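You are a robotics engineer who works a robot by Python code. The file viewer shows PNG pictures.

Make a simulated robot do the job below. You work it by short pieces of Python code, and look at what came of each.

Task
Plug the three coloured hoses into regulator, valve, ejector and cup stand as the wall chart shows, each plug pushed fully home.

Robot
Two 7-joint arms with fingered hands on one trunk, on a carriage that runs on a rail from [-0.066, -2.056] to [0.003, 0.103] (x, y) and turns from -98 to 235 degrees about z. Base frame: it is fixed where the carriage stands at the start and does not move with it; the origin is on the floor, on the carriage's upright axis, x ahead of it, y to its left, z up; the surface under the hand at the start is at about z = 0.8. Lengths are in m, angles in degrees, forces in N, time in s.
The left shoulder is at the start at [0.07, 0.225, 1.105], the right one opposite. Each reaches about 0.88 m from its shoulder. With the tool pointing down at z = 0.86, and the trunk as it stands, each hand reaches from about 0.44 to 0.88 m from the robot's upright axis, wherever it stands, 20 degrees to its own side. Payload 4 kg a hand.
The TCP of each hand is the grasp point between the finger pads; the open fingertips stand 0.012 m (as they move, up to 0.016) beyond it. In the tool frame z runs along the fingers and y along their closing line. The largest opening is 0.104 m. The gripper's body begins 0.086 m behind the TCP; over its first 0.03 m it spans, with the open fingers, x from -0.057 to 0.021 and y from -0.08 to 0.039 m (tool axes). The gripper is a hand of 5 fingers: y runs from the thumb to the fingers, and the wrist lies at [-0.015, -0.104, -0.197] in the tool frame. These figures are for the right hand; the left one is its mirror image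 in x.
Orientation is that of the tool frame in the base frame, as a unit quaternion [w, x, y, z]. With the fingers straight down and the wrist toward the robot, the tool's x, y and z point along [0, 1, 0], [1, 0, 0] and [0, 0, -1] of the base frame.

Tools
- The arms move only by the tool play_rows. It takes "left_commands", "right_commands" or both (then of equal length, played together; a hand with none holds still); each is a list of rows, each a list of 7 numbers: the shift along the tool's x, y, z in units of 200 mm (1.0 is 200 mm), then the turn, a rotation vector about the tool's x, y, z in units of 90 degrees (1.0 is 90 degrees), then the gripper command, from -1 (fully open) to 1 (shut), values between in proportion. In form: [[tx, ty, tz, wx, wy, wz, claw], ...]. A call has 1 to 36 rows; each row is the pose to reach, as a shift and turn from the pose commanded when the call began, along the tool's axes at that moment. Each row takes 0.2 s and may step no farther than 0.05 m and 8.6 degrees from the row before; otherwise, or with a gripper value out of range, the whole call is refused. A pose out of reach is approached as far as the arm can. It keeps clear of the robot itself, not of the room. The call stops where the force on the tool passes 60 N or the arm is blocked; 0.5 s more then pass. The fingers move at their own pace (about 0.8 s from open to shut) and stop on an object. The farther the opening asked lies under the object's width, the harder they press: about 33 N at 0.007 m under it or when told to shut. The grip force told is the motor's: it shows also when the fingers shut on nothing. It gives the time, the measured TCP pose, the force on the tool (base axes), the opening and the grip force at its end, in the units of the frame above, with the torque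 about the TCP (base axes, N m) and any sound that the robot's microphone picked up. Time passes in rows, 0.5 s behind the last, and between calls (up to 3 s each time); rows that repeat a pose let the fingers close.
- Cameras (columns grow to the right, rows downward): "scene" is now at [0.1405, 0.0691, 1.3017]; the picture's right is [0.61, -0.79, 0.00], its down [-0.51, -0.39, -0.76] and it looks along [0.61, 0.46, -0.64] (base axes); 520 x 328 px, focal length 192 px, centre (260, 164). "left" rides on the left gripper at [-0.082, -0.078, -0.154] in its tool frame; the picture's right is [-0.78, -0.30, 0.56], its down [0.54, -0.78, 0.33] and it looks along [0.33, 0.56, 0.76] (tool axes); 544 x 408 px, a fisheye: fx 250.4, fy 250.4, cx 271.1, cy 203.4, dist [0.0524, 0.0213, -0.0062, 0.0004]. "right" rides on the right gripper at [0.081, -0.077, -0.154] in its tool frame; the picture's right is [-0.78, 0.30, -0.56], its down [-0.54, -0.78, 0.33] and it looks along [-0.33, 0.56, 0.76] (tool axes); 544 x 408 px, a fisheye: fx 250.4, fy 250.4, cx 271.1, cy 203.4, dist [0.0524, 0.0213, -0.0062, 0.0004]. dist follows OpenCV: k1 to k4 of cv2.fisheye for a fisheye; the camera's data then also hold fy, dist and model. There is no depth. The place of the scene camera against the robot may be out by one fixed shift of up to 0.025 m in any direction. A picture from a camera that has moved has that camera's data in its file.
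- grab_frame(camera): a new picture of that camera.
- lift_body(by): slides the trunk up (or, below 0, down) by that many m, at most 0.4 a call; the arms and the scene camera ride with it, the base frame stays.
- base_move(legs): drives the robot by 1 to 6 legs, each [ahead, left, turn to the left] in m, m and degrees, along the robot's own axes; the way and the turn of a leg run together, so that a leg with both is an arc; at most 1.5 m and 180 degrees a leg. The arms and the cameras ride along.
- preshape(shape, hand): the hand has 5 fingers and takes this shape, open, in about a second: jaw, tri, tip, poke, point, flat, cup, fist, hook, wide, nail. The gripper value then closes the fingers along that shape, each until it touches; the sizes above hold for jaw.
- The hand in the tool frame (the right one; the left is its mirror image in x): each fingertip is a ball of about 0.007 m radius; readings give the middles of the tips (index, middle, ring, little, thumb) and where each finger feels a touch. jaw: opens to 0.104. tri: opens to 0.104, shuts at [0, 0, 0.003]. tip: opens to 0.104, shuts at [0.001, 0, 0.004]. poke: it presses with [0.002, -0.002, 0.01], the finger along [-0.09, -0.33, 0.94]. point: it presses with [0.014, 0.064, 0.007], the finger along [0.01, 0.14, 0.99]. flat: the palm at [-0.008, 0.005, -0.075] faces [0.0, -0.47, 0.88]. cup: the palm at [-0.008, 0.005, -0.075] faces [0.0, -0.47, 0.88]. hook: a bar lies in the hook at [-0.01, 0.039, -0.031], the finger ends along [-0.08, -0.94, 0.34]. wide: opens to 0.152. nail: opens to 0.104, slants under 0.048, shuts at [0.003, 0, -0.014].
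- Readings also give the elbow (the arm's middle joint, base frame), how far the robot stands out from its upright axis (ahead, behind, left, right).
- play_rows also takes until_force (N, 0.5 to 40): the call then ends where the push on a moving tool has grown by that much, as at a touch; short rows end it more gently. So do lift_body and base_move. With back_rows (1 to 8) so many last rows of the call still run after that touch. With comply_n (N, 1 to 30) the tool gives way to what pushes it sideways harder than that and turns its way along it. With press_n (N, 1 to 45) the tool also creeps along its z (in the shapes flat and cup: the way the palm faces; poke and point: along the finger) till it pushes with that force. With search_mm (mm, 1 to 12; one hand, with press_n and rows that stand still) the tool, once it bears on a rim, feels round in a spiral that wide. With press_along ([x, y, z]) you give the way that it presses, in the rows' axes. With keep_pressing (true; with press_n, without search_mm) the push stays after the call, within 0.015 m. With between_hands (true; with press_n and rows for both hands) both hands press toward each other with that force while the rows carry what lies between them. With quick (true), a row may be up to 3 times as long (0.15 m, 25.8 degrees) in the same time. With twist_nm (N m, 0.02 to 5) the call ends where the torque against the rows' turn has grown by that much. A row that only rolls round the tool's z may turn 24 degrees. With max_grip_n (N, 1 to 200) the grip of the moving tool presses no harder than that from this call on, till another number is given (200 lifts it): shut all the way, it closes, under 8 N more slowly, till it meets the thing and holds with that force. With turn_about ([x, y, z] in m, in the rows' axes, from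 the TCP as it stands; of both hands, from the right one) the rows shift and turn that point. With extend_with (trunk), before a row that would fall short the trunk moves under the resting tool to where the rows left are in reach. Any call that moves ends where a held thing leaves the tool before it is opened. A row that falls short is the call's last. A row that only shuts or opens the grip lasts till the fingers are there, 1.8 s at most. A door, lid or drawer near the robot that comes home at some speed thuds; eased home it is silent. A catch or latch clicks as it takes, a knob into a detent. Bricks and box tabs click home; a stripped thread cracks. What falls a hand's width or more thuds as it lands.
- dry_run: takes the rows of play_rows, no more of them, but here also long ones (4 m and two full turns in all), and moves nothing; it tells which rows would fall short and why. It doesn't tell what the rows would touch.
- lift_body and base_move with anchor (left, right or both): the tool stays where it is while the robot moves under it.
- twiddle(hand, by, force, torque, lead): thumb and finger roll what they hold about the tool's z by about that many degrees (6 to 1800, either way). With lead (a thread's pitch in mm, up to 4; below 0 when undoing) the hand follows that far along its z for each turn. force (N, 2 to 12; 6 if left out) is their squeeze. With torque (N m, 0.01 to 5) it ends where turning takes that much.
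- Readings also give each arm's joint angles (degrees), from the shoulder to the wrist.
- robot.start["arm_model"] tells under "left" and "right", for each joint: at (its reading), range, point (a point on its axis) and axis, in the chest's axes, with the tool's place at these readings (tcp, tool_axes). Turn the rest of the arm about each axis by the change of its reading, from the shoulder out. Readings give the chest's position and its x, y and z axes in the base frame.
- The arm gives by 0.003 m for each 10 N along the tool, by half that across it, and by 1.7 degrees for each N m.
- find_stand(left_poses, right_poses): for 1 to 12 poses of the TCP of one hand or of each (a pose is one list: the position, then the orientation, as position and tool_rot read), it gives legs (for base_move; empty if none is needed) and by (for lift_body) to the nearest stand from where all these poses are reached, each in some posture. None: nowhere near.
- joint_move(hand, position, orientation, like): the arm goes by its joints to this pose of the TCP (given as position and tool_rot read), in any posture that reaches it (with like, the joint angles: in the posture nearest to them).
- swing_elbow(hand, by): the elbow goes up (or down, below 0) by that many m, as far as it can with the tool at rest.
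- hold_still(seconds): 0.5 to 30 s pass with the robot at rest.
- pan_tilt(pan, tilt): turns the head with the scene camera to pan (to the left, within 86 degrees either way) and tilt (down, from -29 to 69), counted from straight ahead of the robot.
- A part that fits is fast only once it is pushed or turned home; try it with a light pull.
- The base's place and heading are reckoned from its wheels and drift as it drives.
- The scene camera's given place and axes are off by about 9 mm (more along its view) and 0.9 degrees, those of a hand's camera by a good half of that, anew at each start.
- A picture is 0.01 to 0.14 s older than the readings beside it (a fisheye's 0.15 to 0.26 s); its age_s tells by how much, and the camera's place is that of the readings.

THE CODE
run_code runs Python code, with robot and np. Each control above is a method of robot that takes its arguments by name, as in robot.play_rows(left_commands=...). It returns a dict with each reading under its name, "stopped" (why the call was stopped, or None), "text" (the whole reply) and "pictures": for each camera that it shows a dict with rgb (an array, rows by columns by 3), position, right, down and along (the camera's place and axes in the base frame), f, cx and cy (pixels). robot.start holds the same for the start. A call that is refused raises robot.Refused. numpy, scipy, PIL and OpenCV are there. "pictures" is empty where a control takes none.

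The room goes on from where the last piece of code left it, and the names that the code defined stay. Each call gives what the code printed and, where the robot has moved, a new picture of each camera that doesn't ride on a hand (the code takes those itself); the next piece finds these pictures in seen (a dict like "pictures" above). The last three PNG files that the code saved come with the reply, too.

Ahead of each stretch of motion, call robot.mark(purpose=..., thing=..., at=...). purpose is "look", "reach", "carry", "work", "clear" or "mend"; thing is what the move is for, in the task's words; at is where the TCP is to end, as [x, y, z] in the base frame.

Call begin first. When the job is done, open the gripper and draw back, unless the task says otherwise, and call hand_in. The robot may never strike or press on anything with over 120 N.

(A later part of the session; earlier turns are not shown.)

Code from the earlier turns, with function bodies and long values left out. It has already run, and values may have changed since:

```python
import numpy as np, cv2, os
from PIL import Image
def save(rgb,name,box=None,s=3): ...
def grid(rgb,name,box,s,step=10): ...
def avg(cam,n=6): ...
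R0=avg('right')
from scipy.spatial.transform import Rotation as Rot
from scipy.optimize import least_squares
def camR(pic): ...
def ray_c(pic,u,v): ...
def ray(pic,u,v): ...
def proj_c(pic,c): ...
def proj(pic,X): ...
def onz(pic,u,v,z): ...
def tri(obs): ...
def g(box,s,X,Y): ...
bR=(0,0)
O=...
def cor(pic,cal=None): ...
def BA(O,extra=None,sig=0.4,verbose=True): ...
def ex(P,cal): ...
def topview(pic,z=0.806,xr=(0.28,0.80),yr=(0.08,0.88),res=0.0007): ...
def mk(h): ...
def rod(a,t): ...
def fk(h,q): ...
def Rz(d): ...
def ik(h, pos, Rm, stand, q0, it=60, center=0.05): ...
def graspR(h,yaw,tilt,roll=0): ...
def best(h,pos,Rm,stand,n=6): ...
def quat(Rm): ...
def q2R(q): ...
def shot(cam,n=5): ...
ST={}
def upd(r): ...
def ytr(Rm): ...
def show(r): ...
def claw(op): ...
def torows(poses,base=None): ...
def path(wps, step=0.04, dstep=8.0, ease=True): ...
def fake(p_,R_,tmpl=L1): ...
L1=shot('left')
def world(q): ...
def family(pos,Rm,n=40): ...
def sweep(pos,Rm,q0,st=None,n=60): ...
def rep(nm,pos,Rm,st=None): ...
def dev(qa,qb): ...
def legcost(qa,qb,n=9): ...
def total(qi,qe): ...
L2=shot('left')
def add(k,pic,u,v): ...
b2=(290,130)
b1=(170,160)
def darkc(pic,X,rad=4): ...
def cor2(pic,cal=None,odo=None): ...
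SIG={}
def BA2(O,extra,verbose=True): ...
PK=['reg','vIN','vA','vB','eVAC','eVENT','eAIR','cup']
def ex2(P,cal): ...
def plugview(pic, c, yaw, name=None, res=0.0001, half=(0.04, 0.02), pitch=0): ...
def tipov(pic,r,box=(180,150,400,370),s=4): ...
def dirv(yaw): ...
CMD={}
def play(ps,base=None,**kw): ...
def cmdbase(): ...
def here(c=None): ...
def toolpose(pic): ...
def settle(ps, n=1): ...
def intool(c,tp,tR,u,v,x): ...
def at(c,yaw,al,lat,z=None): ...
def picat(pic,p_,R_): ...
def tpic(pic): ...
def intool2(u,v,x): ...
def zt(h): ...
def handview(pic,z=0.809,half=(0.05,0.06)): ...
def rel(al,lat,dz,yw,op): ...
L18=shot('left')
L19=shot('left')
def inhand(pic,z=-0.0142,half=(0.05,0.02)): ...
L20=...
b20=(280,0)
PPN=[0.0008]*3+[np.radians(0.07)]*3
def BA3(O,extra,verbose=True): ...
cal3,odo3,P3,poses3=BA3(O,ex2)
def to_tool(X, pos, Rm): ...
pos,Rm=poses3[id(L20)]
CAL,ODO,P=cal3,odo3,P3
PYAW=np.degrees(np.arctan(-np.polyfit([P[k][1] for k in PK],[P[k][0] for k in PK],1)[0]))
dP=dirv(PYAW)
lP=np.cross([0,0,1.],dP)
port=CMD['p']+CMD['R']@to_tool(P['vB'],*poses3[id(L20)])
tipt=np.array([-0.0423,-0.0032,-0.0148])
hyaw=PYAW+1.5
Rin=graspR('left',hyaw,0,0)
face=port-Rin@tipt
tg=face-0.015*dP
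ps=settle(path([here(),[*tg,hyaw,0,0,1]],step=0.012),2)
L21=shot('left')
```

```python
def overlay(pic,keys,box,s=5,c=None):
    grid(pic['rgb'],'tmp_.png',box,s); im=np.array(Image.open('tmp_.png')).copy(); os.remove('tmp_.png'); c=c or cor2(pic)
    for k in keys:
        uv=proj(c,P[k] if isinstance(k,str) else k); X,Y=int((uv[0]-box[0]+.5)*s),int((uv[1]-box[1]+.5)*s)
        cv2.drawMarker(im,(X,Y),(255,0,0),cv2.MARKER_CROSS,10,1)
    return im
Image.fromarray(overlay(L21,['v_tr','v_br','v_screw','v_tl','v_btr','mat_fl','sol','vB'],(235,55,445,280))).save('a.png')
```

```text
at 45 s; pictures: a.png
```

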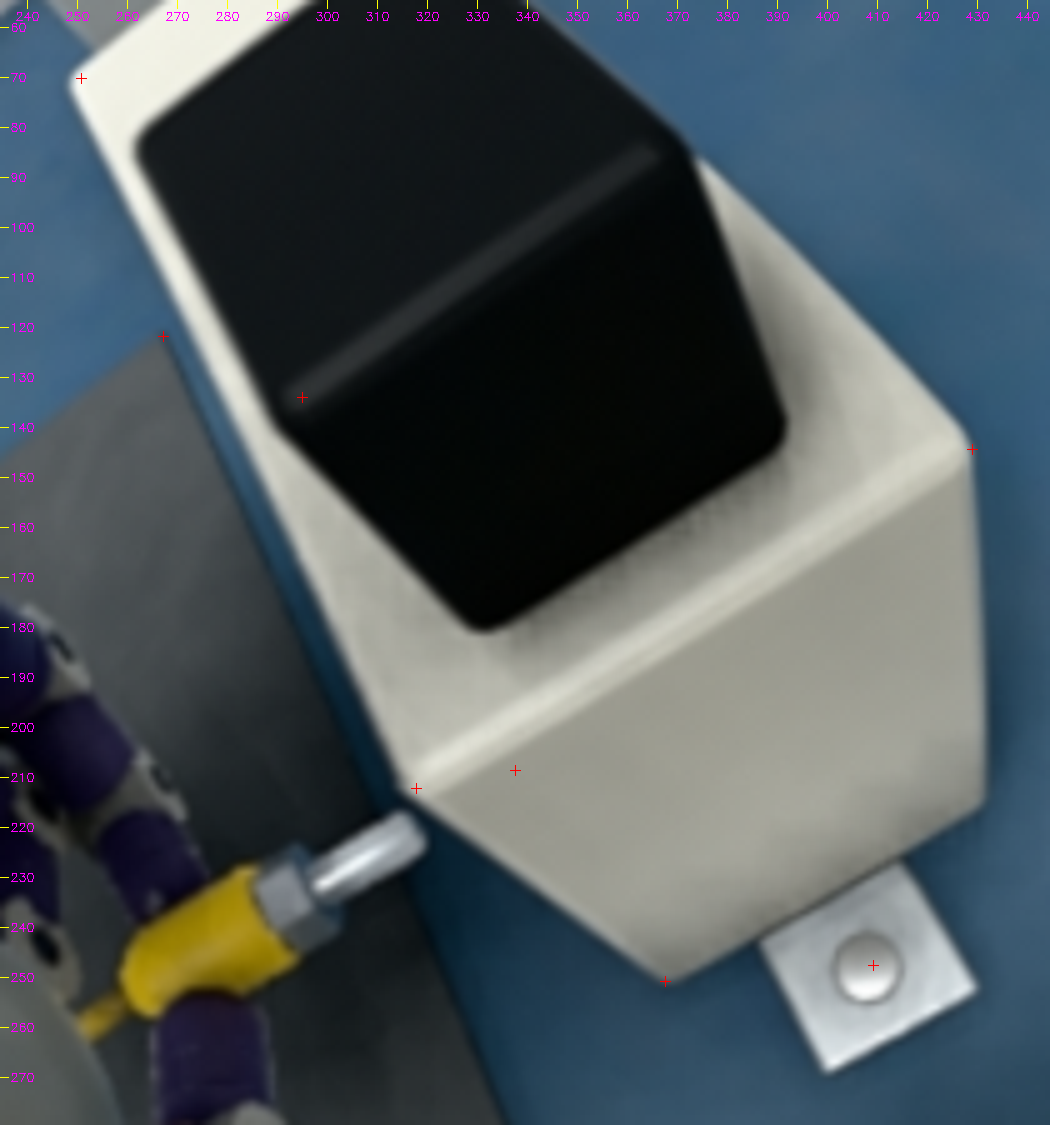

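```python
p0,R0_=cmdbase(); P0=p0.copy()
ps=[(p0+dP*s_,R0_,1.0) for s_ in (0.004,0.008,0.012,0.0145,0.017,0.0195,0.022,0.0245,0.027,0.029,0.031,0.033)]
robot.mark(purpose='work',thing='yellow hose plug into valve B',at=(face+0.0165*dP).tolist())
r=play(ps,cmdbase(),until_force=5)
print('advance',(ST['p']-np.array([0.667,0.5598,0.8243]))@dP)
L22=shot('left'); save(L22['rgb'],'a.png',None,2); Image.fromarray(np.vstack([inhand(L21,-0.0148),inhand(L22,-0.0148)])).save('b.png')
grid(shot('scene')['rgb'],'c.png',(110,110,200,190),10)
```

```text
t 47.0 stopped stopped in row 7 (left hand): the force on the tool changed by as much as was asked; the commanded pose now lies on the row's line, as far along as the tool got p [0.6822 0.5596 0.8237] ytr [-0.23  0.    0.  ] F [-2.4, 0.5, 0.6] T [0.03, -0.03, 0.03] open 0.0082 grip 14.1
  tips [[-0.0022, 0.0115, -0.0138], [0.0093, -0.0013, -0.0586], [0.0257, -0.004, -0.0663], [0.0368, -0.0046, -0.0701], [-0.0021, -0.0135, -0.0151]] q [12.3, 89.4, -26.1, 79.5, -122.6, 90.6, -66.2] chest [0.0027, 0.1027, 1.1039]
  >> left_touch: [[-0.0038, 0.0072, -0.014], -, -, -, [-0.002, -0.0077, -0.0149]]
  >> left joints allow a turn about the tool's z of: [70.0, -70.0]
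  >> stopped in row 7 (left hand): the force on the tool changed by as much as was asked; the commanded pose now lies on the row's line, as far along as the tool got
advance 0.015198967029325378
at 47 s; pictures: scene, a.png, b.png, c.png
```

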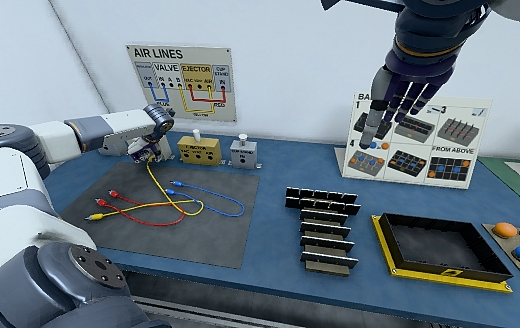

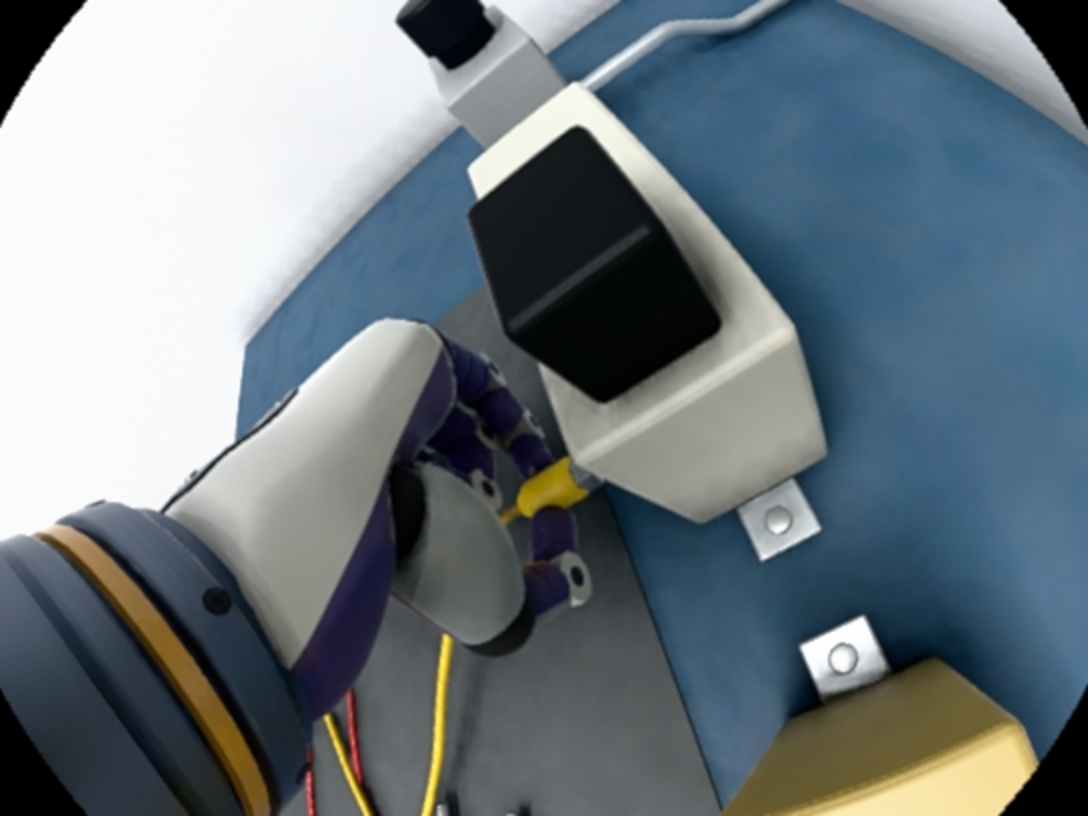

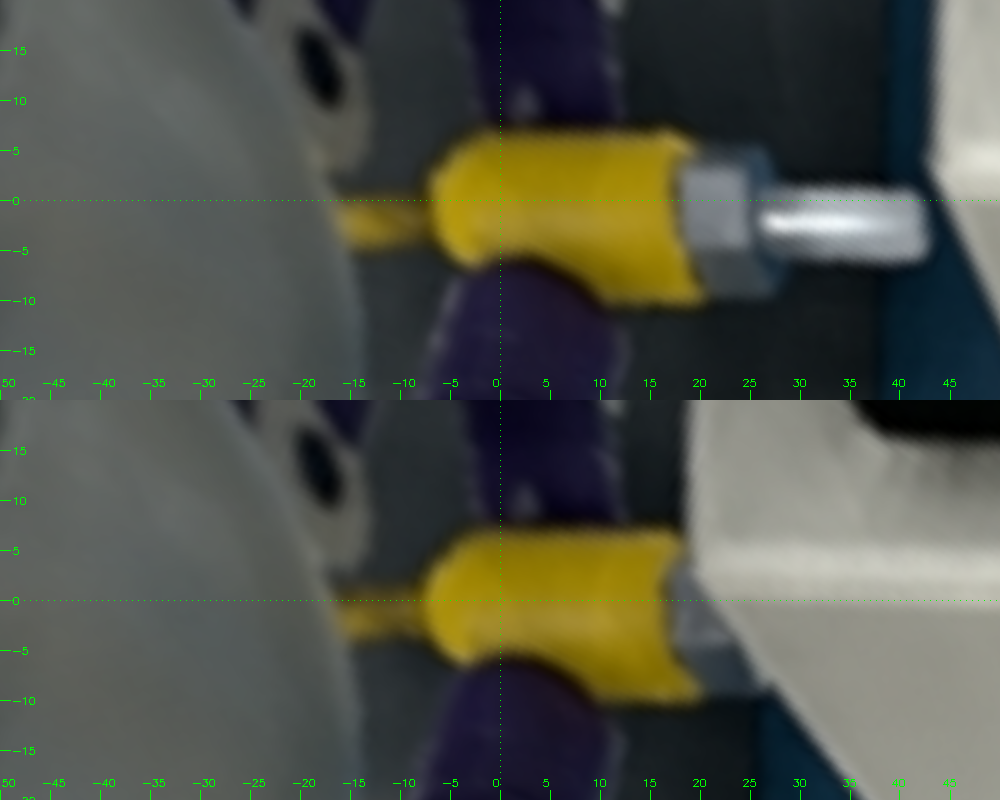

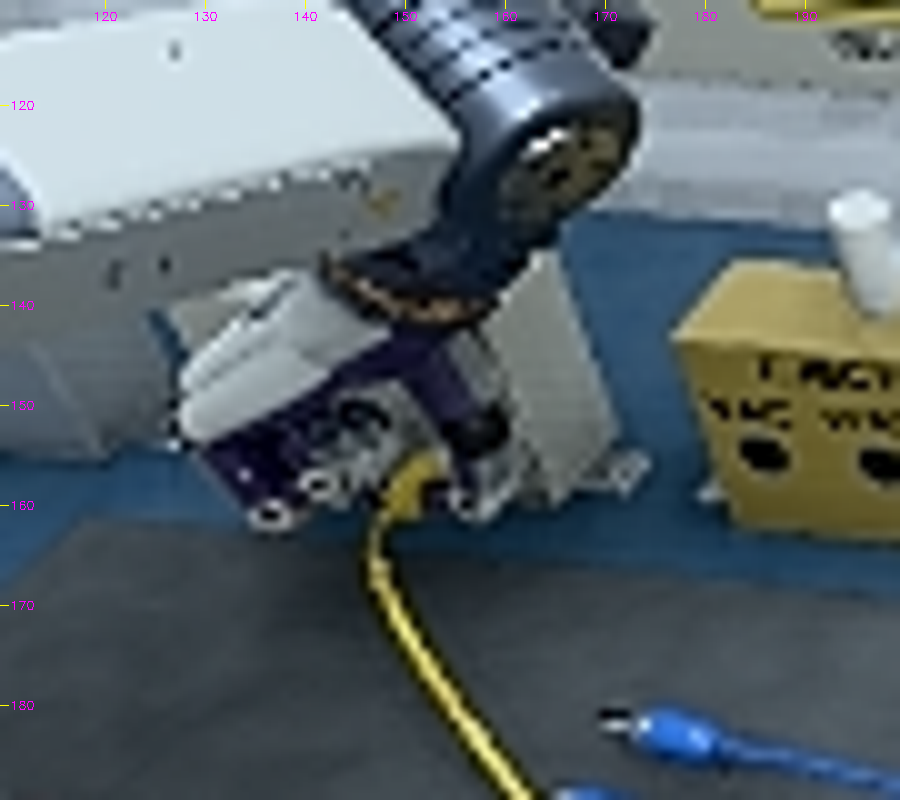

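```python
def probe(moves,uf=4,**kw):
    # moves: (along, left, up) in mm from the commanded pose
    R0_=CMD['R']; ps=[(np.zeros(3)+(a*dP+b*lP+np.array([0,0,c]))/1000,R0_,CMD['c']) for a,b,c in moves]
    pb=ST['p'].copy(); r=robot.play_rows(left_commands=torows(ps,(np.zeros(3),R0_)),until_force=uf,**kw); upd(r); show(r); CMD['ok']=False
    d=ST['p']-pb; print('moved mm',np.array([d@dP,d@lP,d[2]])*1000); return r
r=probe([(-2,0,0.3),(-2,-0.4,1.3),(-0.5,-0.4,1.3),(1,-0.4,1.3),(2.5,-0.4,1.3),(4,-0.4,1.3),(6,-0.4,1.3),(8,-0.4,1.3),(10,-0.4,1.3),(12,-0.4,1.3),(14,-0.4,1.3),(16,-0.4,1.3),(18,-0.4,1.3)])
L23=shot('left'); Image.fromarray(np.vstack([inhand(L21,-0.0148),inhand(L22,-0.0148),inhand(L23,-0.0148)])).save('b.png')
```

```text
t 48.8 stopped stopped in row 7 (left hand): the force on the tool changed by as much as was asked; the commanded pose now lies on the row's line, as far along as the tool got p [0.6809 0.5606 0.8249] ytr [-0.23  0.    0.  ] F [-2.2, 0.6, -0.2] T [0.0, -0.03, 0.03] open 0.0082 grip 13.4
  tips [[-0.0032, 0.0102, -0.0145], [0.0093, -0.0013, -0.0586], [0.0257, -0.004, -0.0663], [0.0368, -0.0046, -0.0701], [-0.0031, -0.014, -0.0151]] q [12.2, 89.6, -26.0, 79.8, -122.3, 90.7, -66.0] chest [0.003, 0.1027, 1.1039]
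  >> left_touch: [[-0.0028, 0.006, -0.0148], -, -, -, [-0.003, -0.0081, -0.0154]]
  >> left joints allow a turn about the tool's z of: [70.0, -70.0]
  >> stopped in row 7 (left hand): the force on the tool changed by as much as was asked; the commanded pose now lies on the row's line, as far along as the tool got
moved mm [-1.3301  0.9596  1.2   ]
at 49 s; pictures: scene, b.png
```

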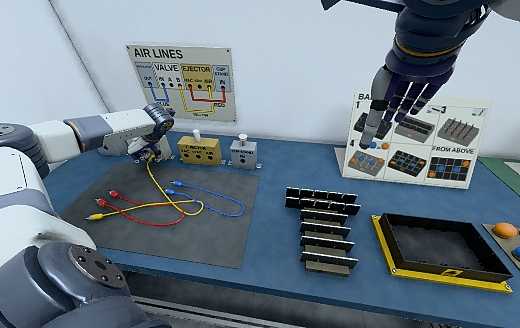

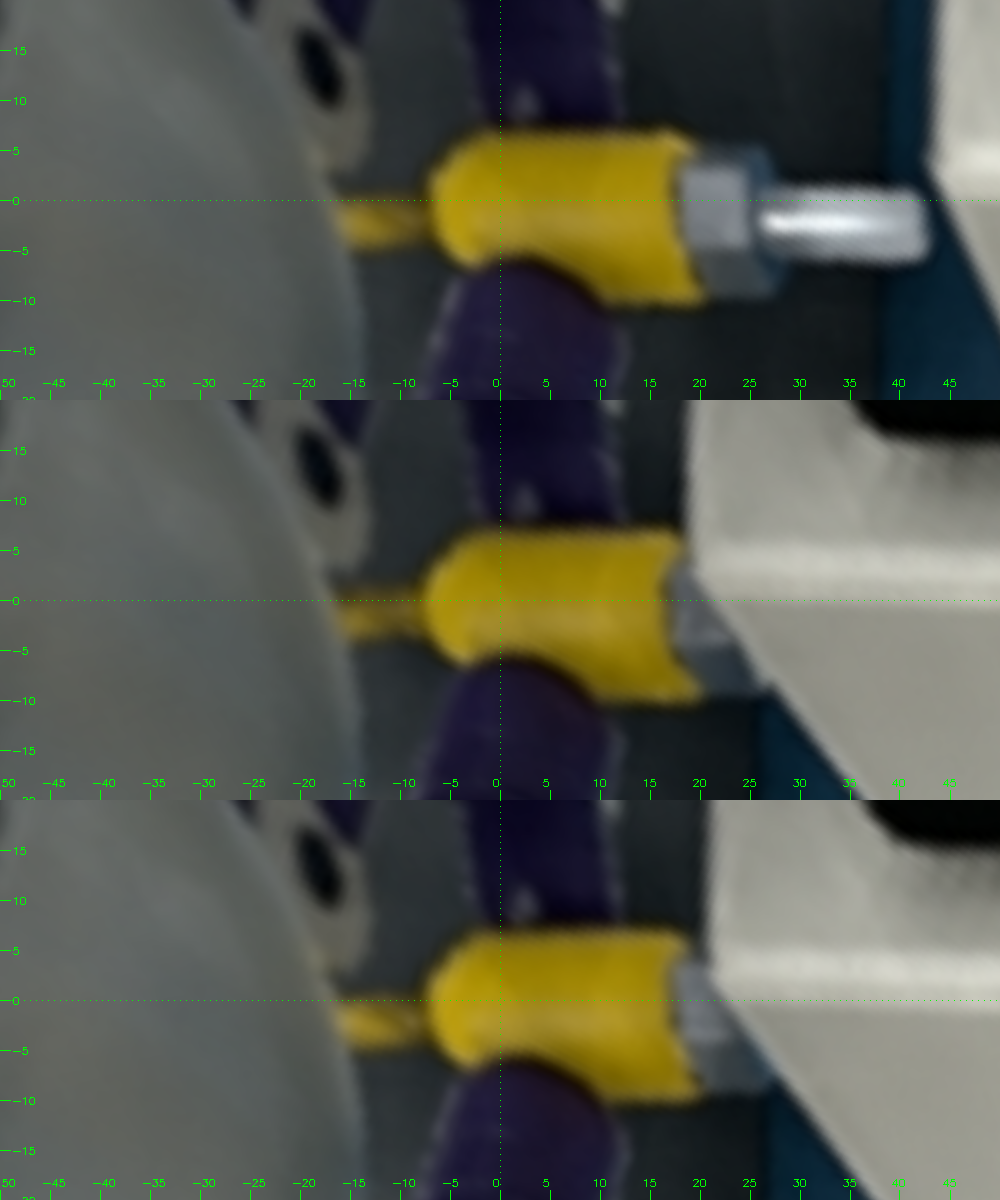

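```python
def faceview(pic,c,half=0.016,res=0.00008,cam=None):
    a=np.arange(half,-half,-res); A,B=np.meshgrid(a,a)
    uv=proj(cam or cor2(pic),np.array(c)+A[...,None]*lP+B[...,None]*np.array([0,0,1.])).astype(np.float32)
    im=cv2.remap(pic['rgb'],uv[...,0],uv[...,1],cv2.INTER_CUBIC).astype(float); im=(np.clip(im/160,0,1)**0.55*255).astype(np.uint8).copy()
    n=len(a)
    for mm in range(-15,16,5): X=int(n/2+mm/1000/res); cv2.line(im,(X,n-8),(X,n),(0,255,0)); cv2.line(im,(0,X),(8,X),(0,255,0))
    return im
def fitted(pic):
    q=dict(pic); q['position'],Rm=poses3[id(pic)]; q['right'],q['down'],q['along']=Rm.T; return q
Image.fromarray(np.vstack([np.hstack([faceview(L2,P[k],cam=fitted(L2)) for k in ('cup','eAIR','eVAC')]),np.hstack([faceview(L2,P['vB'],cam=fitted(L2)),faceview(L20,P['vB'],cam=fitted(L20)),faceview(R0,P['cup'],cam=fitted(R0))])])).save('a.png')
def inh2(pic,z=-0.0148):
    Rm=graspR('left',0,0,0); im=plugview(picat(pic,np.zeros(3),Rm),[0.017,0,-z],0,half=(0.03,0.012),res=0.00005).astype(float)
    return (np.clip(im/np.percentile(im,99),0,1)**0.7*255).astype(np.uint8)
Image.fromarray(np.vstack([inh2(L18),inh2(L19),inh2(L21)])).save('b.png')
```

```text
at 49 s; pictures: a.png, b.png
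```

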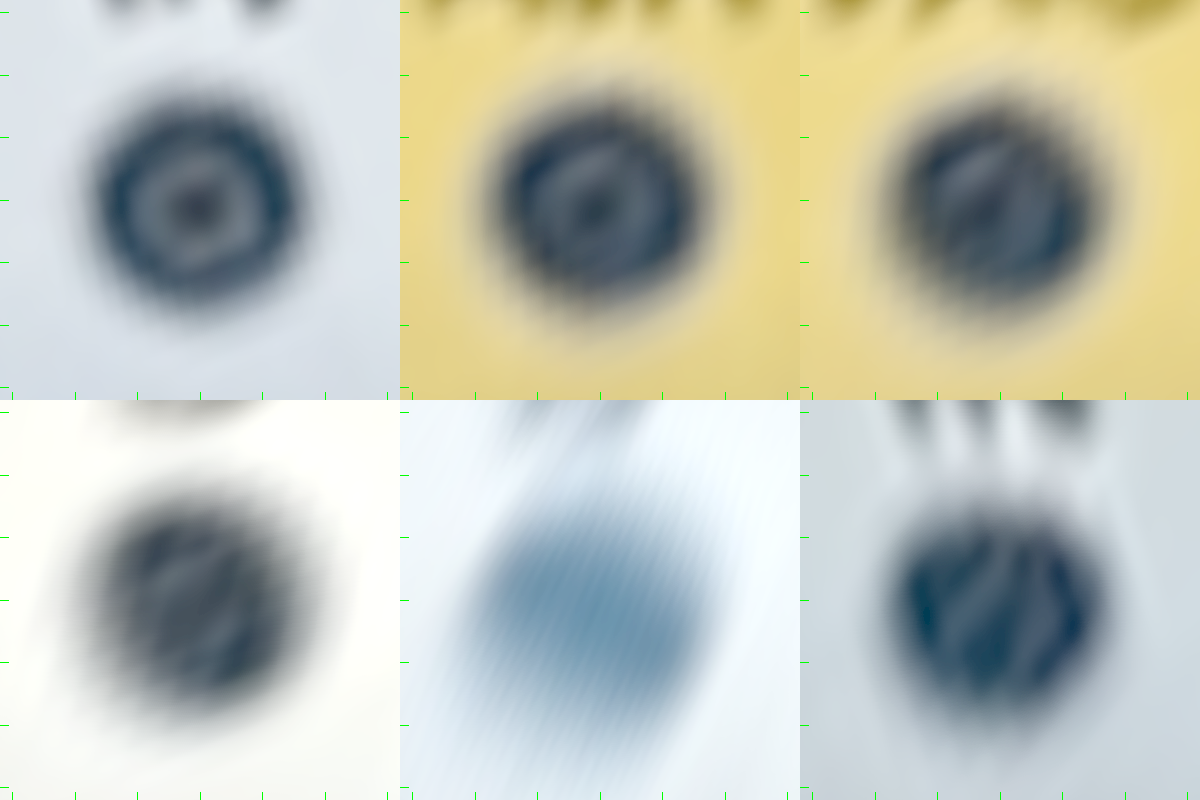

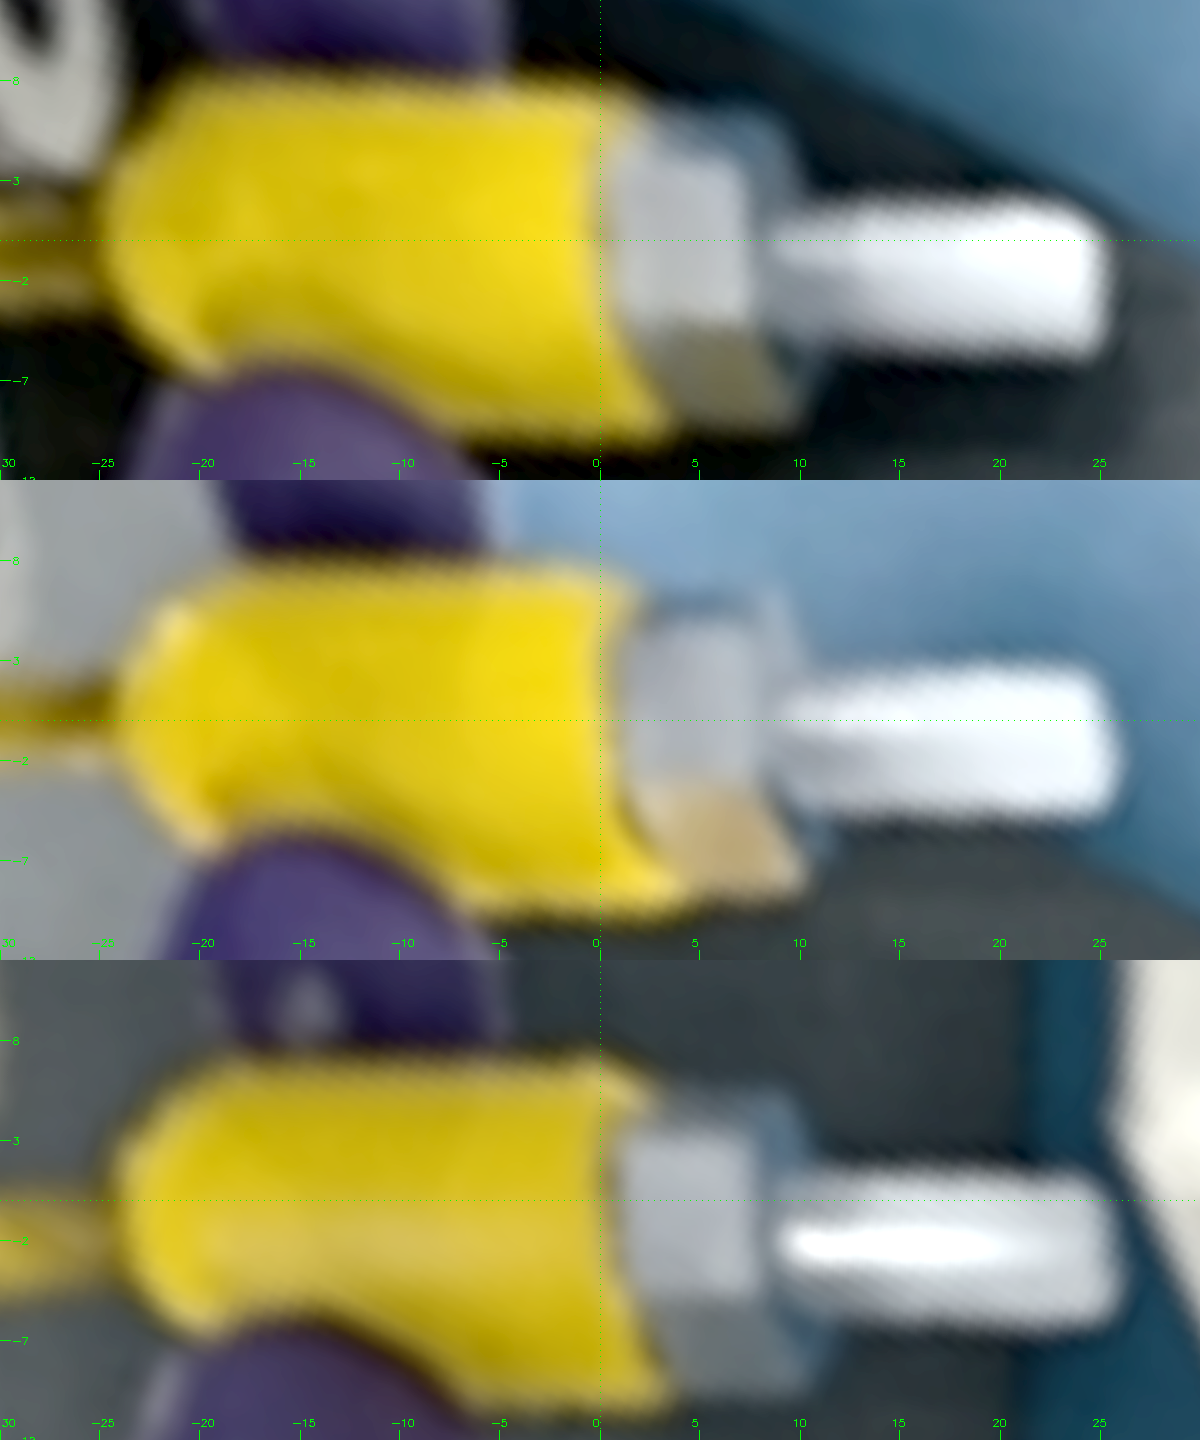

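```python
ax=(CMD['R'].T@dP).tolist(); pb=ST['p'].copy()
r=robot.play_rows(left_commands=[[0,0,0,0,0,0,1.0]]*3,press_n=10,press_along=ax,search_mm=3,max_grip_n=20); upd(r); show(r); CMD['ok']=False
d=ST['p']-pb; print('moved mm',np.array([d@dP,d@lP,d[2]])*1000)
L24=shot('left'); save(L24['rgb'],'a.png',None,2); Image.fromarray(np.vstack([inhand(L21,-0.0148),inhand(L24,-0.0148)])).save('b.png')
grid(shot('scene')['rgb'],'c.png',(110,110,200,190),10)
```

```text
t 53.0 stopped stopped in row 3 (left hand): it sank and bears again, or is held from two sides; the commanded pose is now the measured one p [0.6941 0.5588 0.8277] ytr [-1.6   1.37  0.48] F [-5.4, -0.2, 0.7] T [-0.01, -0.07, -0.05] open 0.0082 grip 19.4
  tips [[-0.0032, 0.0102, -0.0145], [0.0093, -0.0013, -0.0586], [0.0257, -0.004, -0.0663], [0.0368, -0.0046, -0.0701], [-0.0031, -0.0138, -0.0151]] q [13.6, 87.5, -24.8, 78.7, -125.9, 90.8, -67.7] chest [0.0027, 0.1025, 1.104]
  >> left_mean force: [-4.55, 0.01, -0.08]
  >> left_touch: [[-0.0027, 0.0066, -0.0138], -, -, -, [-0.0025, -0.0078, -0.0152]]
  >> right_mean force: [0.2, -0.05, -0.08]
  >> left joints allow a turn about the tool's z of: [70.0, -70.0]
  >> the left tool went since the first touch: [0.0116, -0.0014, 0.0003]
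  >> stopped in row 3 (left hand): it sank and bears again, or is held from two sides; the commanded pose is now the measured one
moved mm [13.2491 -1.3935  2.8   ]
at 53 s; pictures: scene, a.png, b.png, c.png
```

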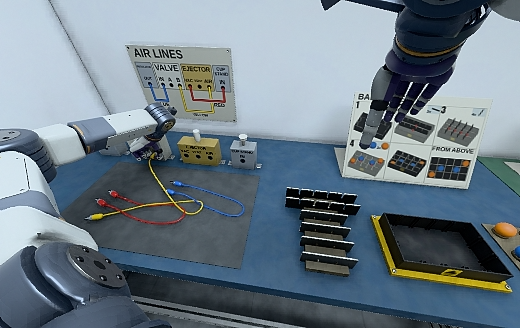

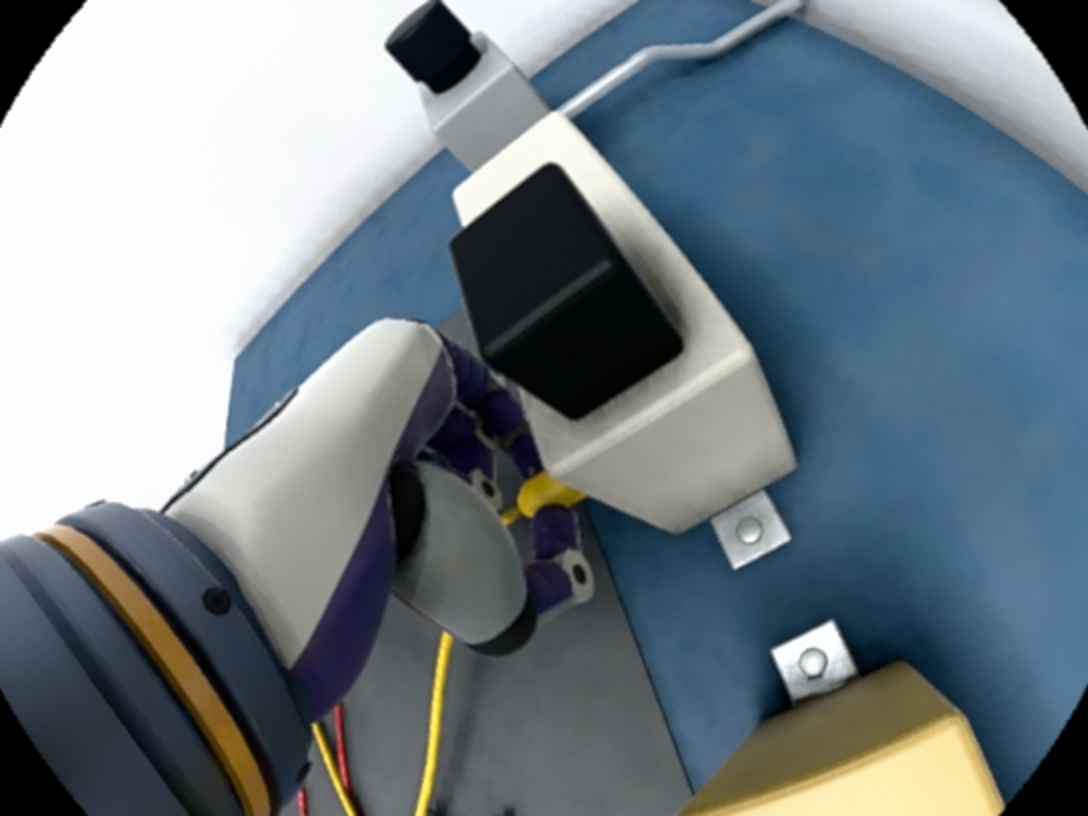

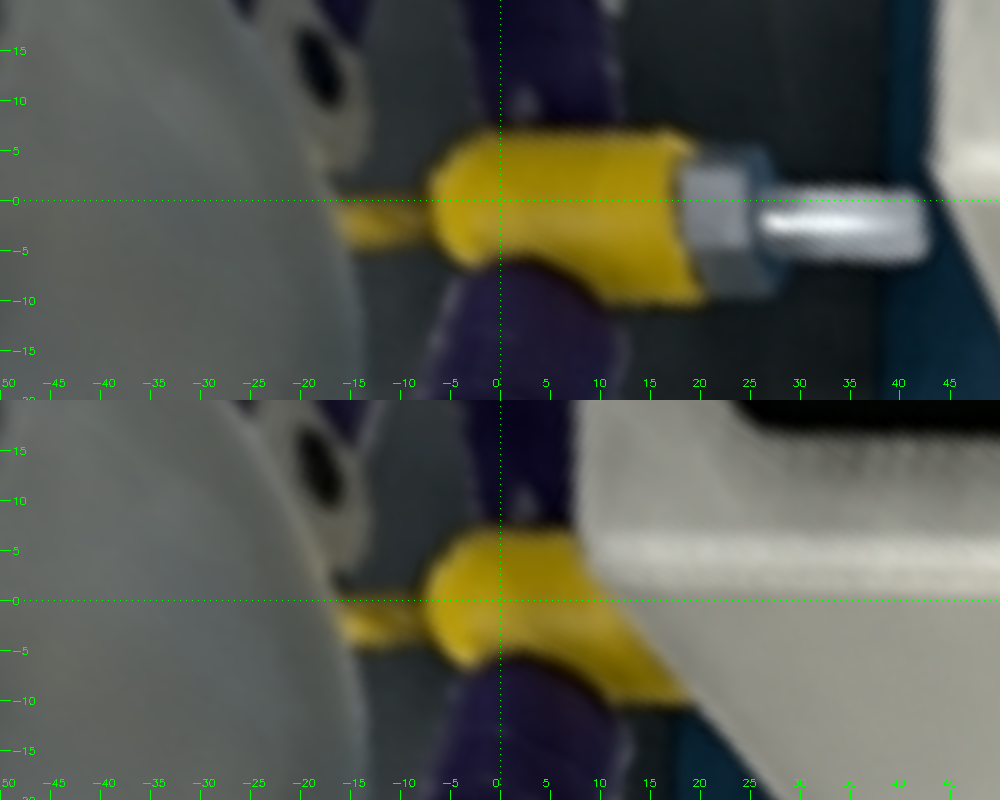

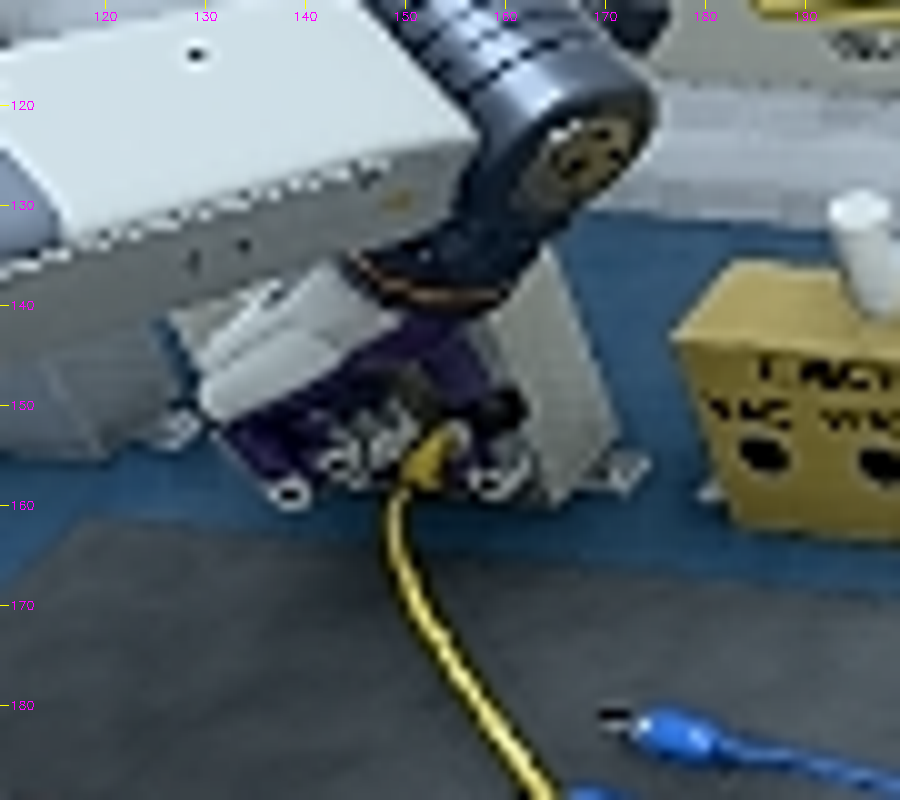

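```python
def pressin(n,rows=6,**kw):
    ax=(ST['R'].T@dP).tolist(); pb=ST['p'].copy()
    r=robot.play_rows(left_commands=[[0,0,0,0,0,0,1.0]]*rows,press_n=n,press_along=ax,**kw); upd(r); show(r); CMD['ok']=False
    d=ST['p']-pb; print('moved mm',np.array([d@dP,d@lP,d[2]])*1000); return r
r=pressin(20,6,max_grip_n=28)
L25=shot('left'); save(L25['rgb'],'a.png',None,2); Image.fromarray(np.vstack([inhand(L24,-0.0148),inhand(L25,-0.0148)])).save('b.png')
```

```text
t 54.4 stopped None p [0.6986 0.5585 0.8277] ytr [-1.37  1.25  0.59] F [-14.4, -1.3, 0.5] T [-0.02, -0.2, 0.0] open 0.0078 grip 27.7
  tips [[-0.0032, 0.0102, -0.0145], [0.0093, -0.0013, -0.0586], [0.0257, -0.004, -0.0663], [0.0368, -0.0046, -0.0701], [-0.0019, -0.0127, -0.0143]] q [16.1, 84.7, -24.0, 76.6, -129.0, 92.7, -70.0] chest [0.0017, 0.1021, 1.1057]
  >> left_mean force: [-10.73, -0.35, 0.3]
  >> left_touch: [[-0.003, 0.0066, -0.0141], -, -, -, [-0.0022, -0.0083, -0.0146]]
  >> right_mean force: [-0.03, -0.14, 0.11]
  >> left joints allow a turn about the tool's z of: [70.0, -60.0]
  >> heard: snap
moved mm [ 4.5071 -0.1616  0.    ]
at 54 s; pictures: scene, a.png, b.png
```

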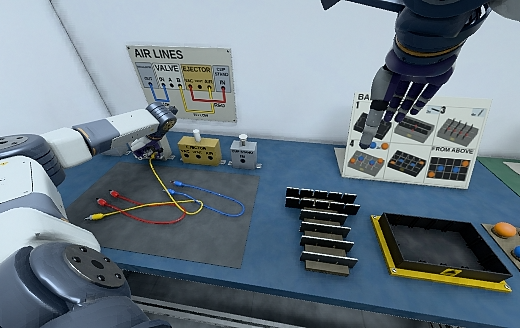

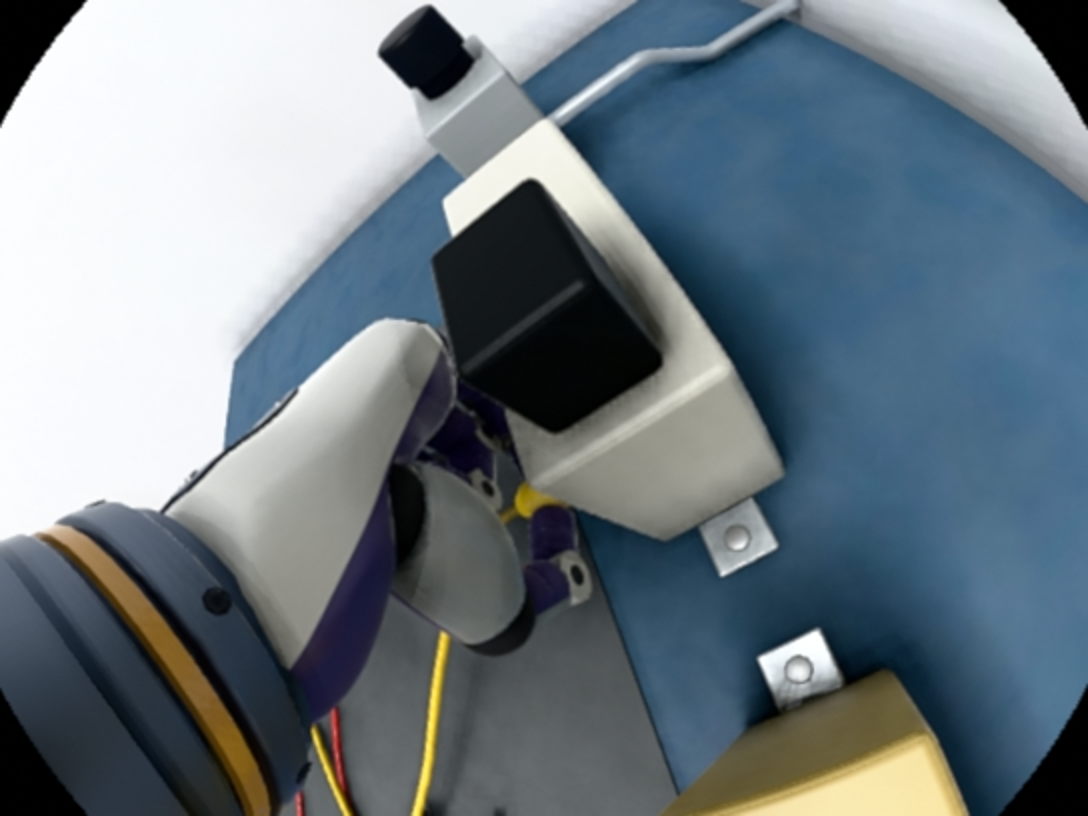

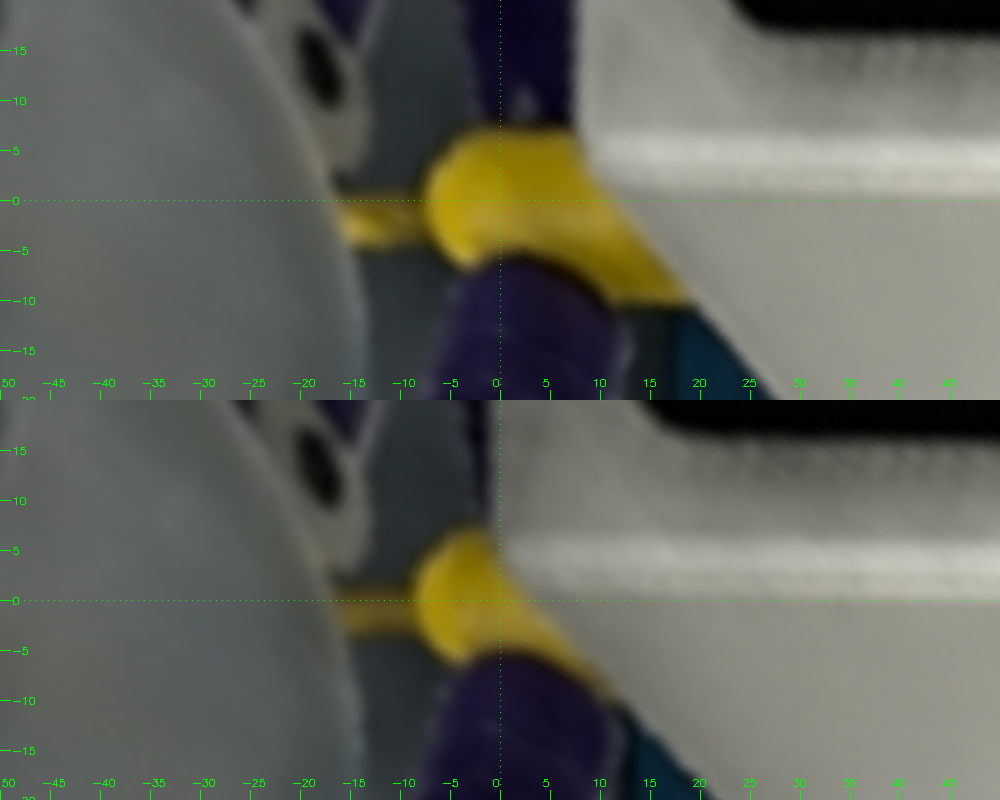

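```python
def pulltest(n=5,rows=6):
    ax=(-ST['R'].T@dP).tolist(); pb=ST['p'].copy()
    r=robot.play_rows(left_commands=[[0,0,0,0,0,0,1.0]]*rows,press_n=n,press_along=ax); upd(r); show(r); CMD['ok']=False
    d=ST['p']-pb; print('moved mm',np.array([d@dP,d@lP,d[2]])*1000); return r
robot.mark(purpose='work',thing='yellow hose plug in valve B, light pull',at=(ST['p']-0.002*dP).tolist())
r=pulltest(5,6)
L26=shot('left')
Image.fromarray(overlay(L26,['v_tr','v_br','v_screw','v_tl','v_btr','sol','vB'],(205,75,425,350),4)).save('a.png')
Image.fromarray(np.vstack([inhand(L25,-0.0148),inhand(L26,-0.0148)])).save('b.png')
```

```text
t 55.8 stopped None p [0.6956 0.5575 0.8257] ytr [-1.83  1.37  0.48] F [7.0, -1.3, 0.4] T [0.04, 0.11, -0.06] open 0.0078 grip 27.9
  tips [[-0.0043, 0.0088, -0.0135], [0.0093, -0.0013, -0.0586], [0.0257, -0.004, -0.0663], [0.0368, -0.0046, -0.0701], [-0.0051, -0.0127, -0.0148]] q [13.7, 87.3, -24.5, 78.6, -126.1, 90.8, -68.1] chest [0.0049, 0.1027, 1.105]
  >> left_mean force: [1.68, -1.61, -0.24]
  >> left_touch: [[-0.0042, 0.0061, -0.0144], -, -, -, [-0.0051, -0.0092, -0.0148]]
  >> right_mean force: [0.2, 0.14, 0.03]
  >> left joints allow a turn about the tool's z of: [70.0, -70.0]
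moved mm [-2.9679 -1.0917 -2.    ]
at 56 s; pictures: scene, a.png, b.png
```

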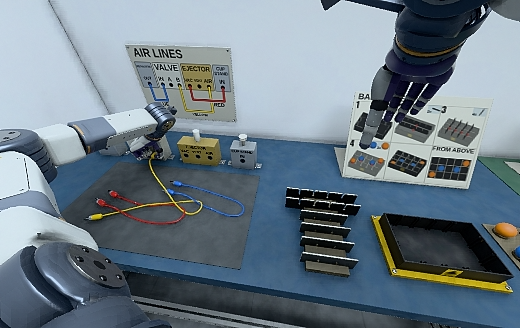

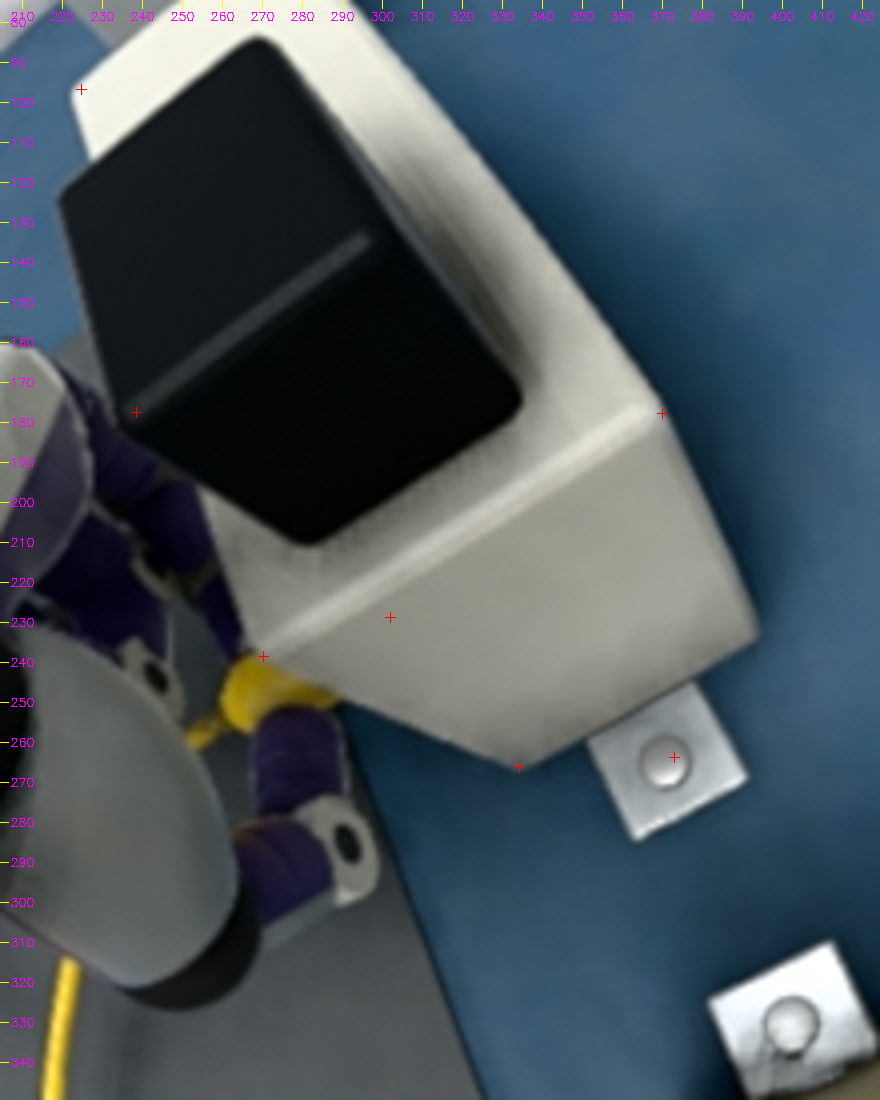

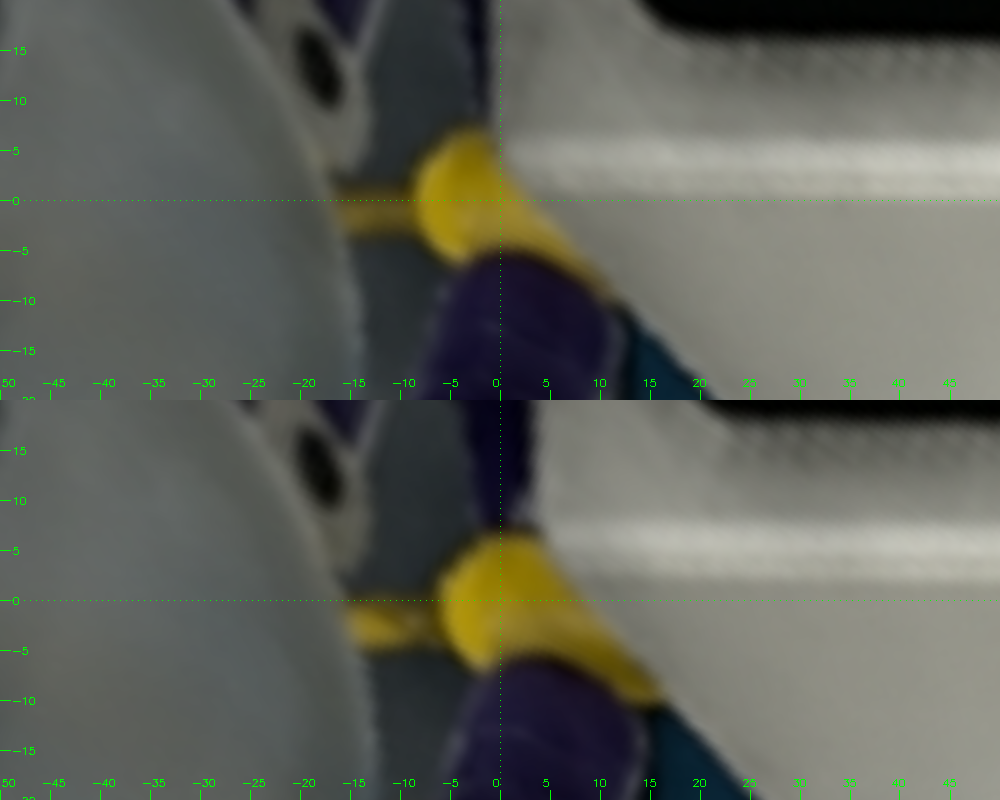

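```python
S26=shot('scene',8); Image.fromarray(topview(cor2(S26),z=0.807)).save('a.png'); grid(S26['rgb'],'b.png',(70,140,260,260),6)
```

```text
at 56 s; pictures: a.png, b.png
```

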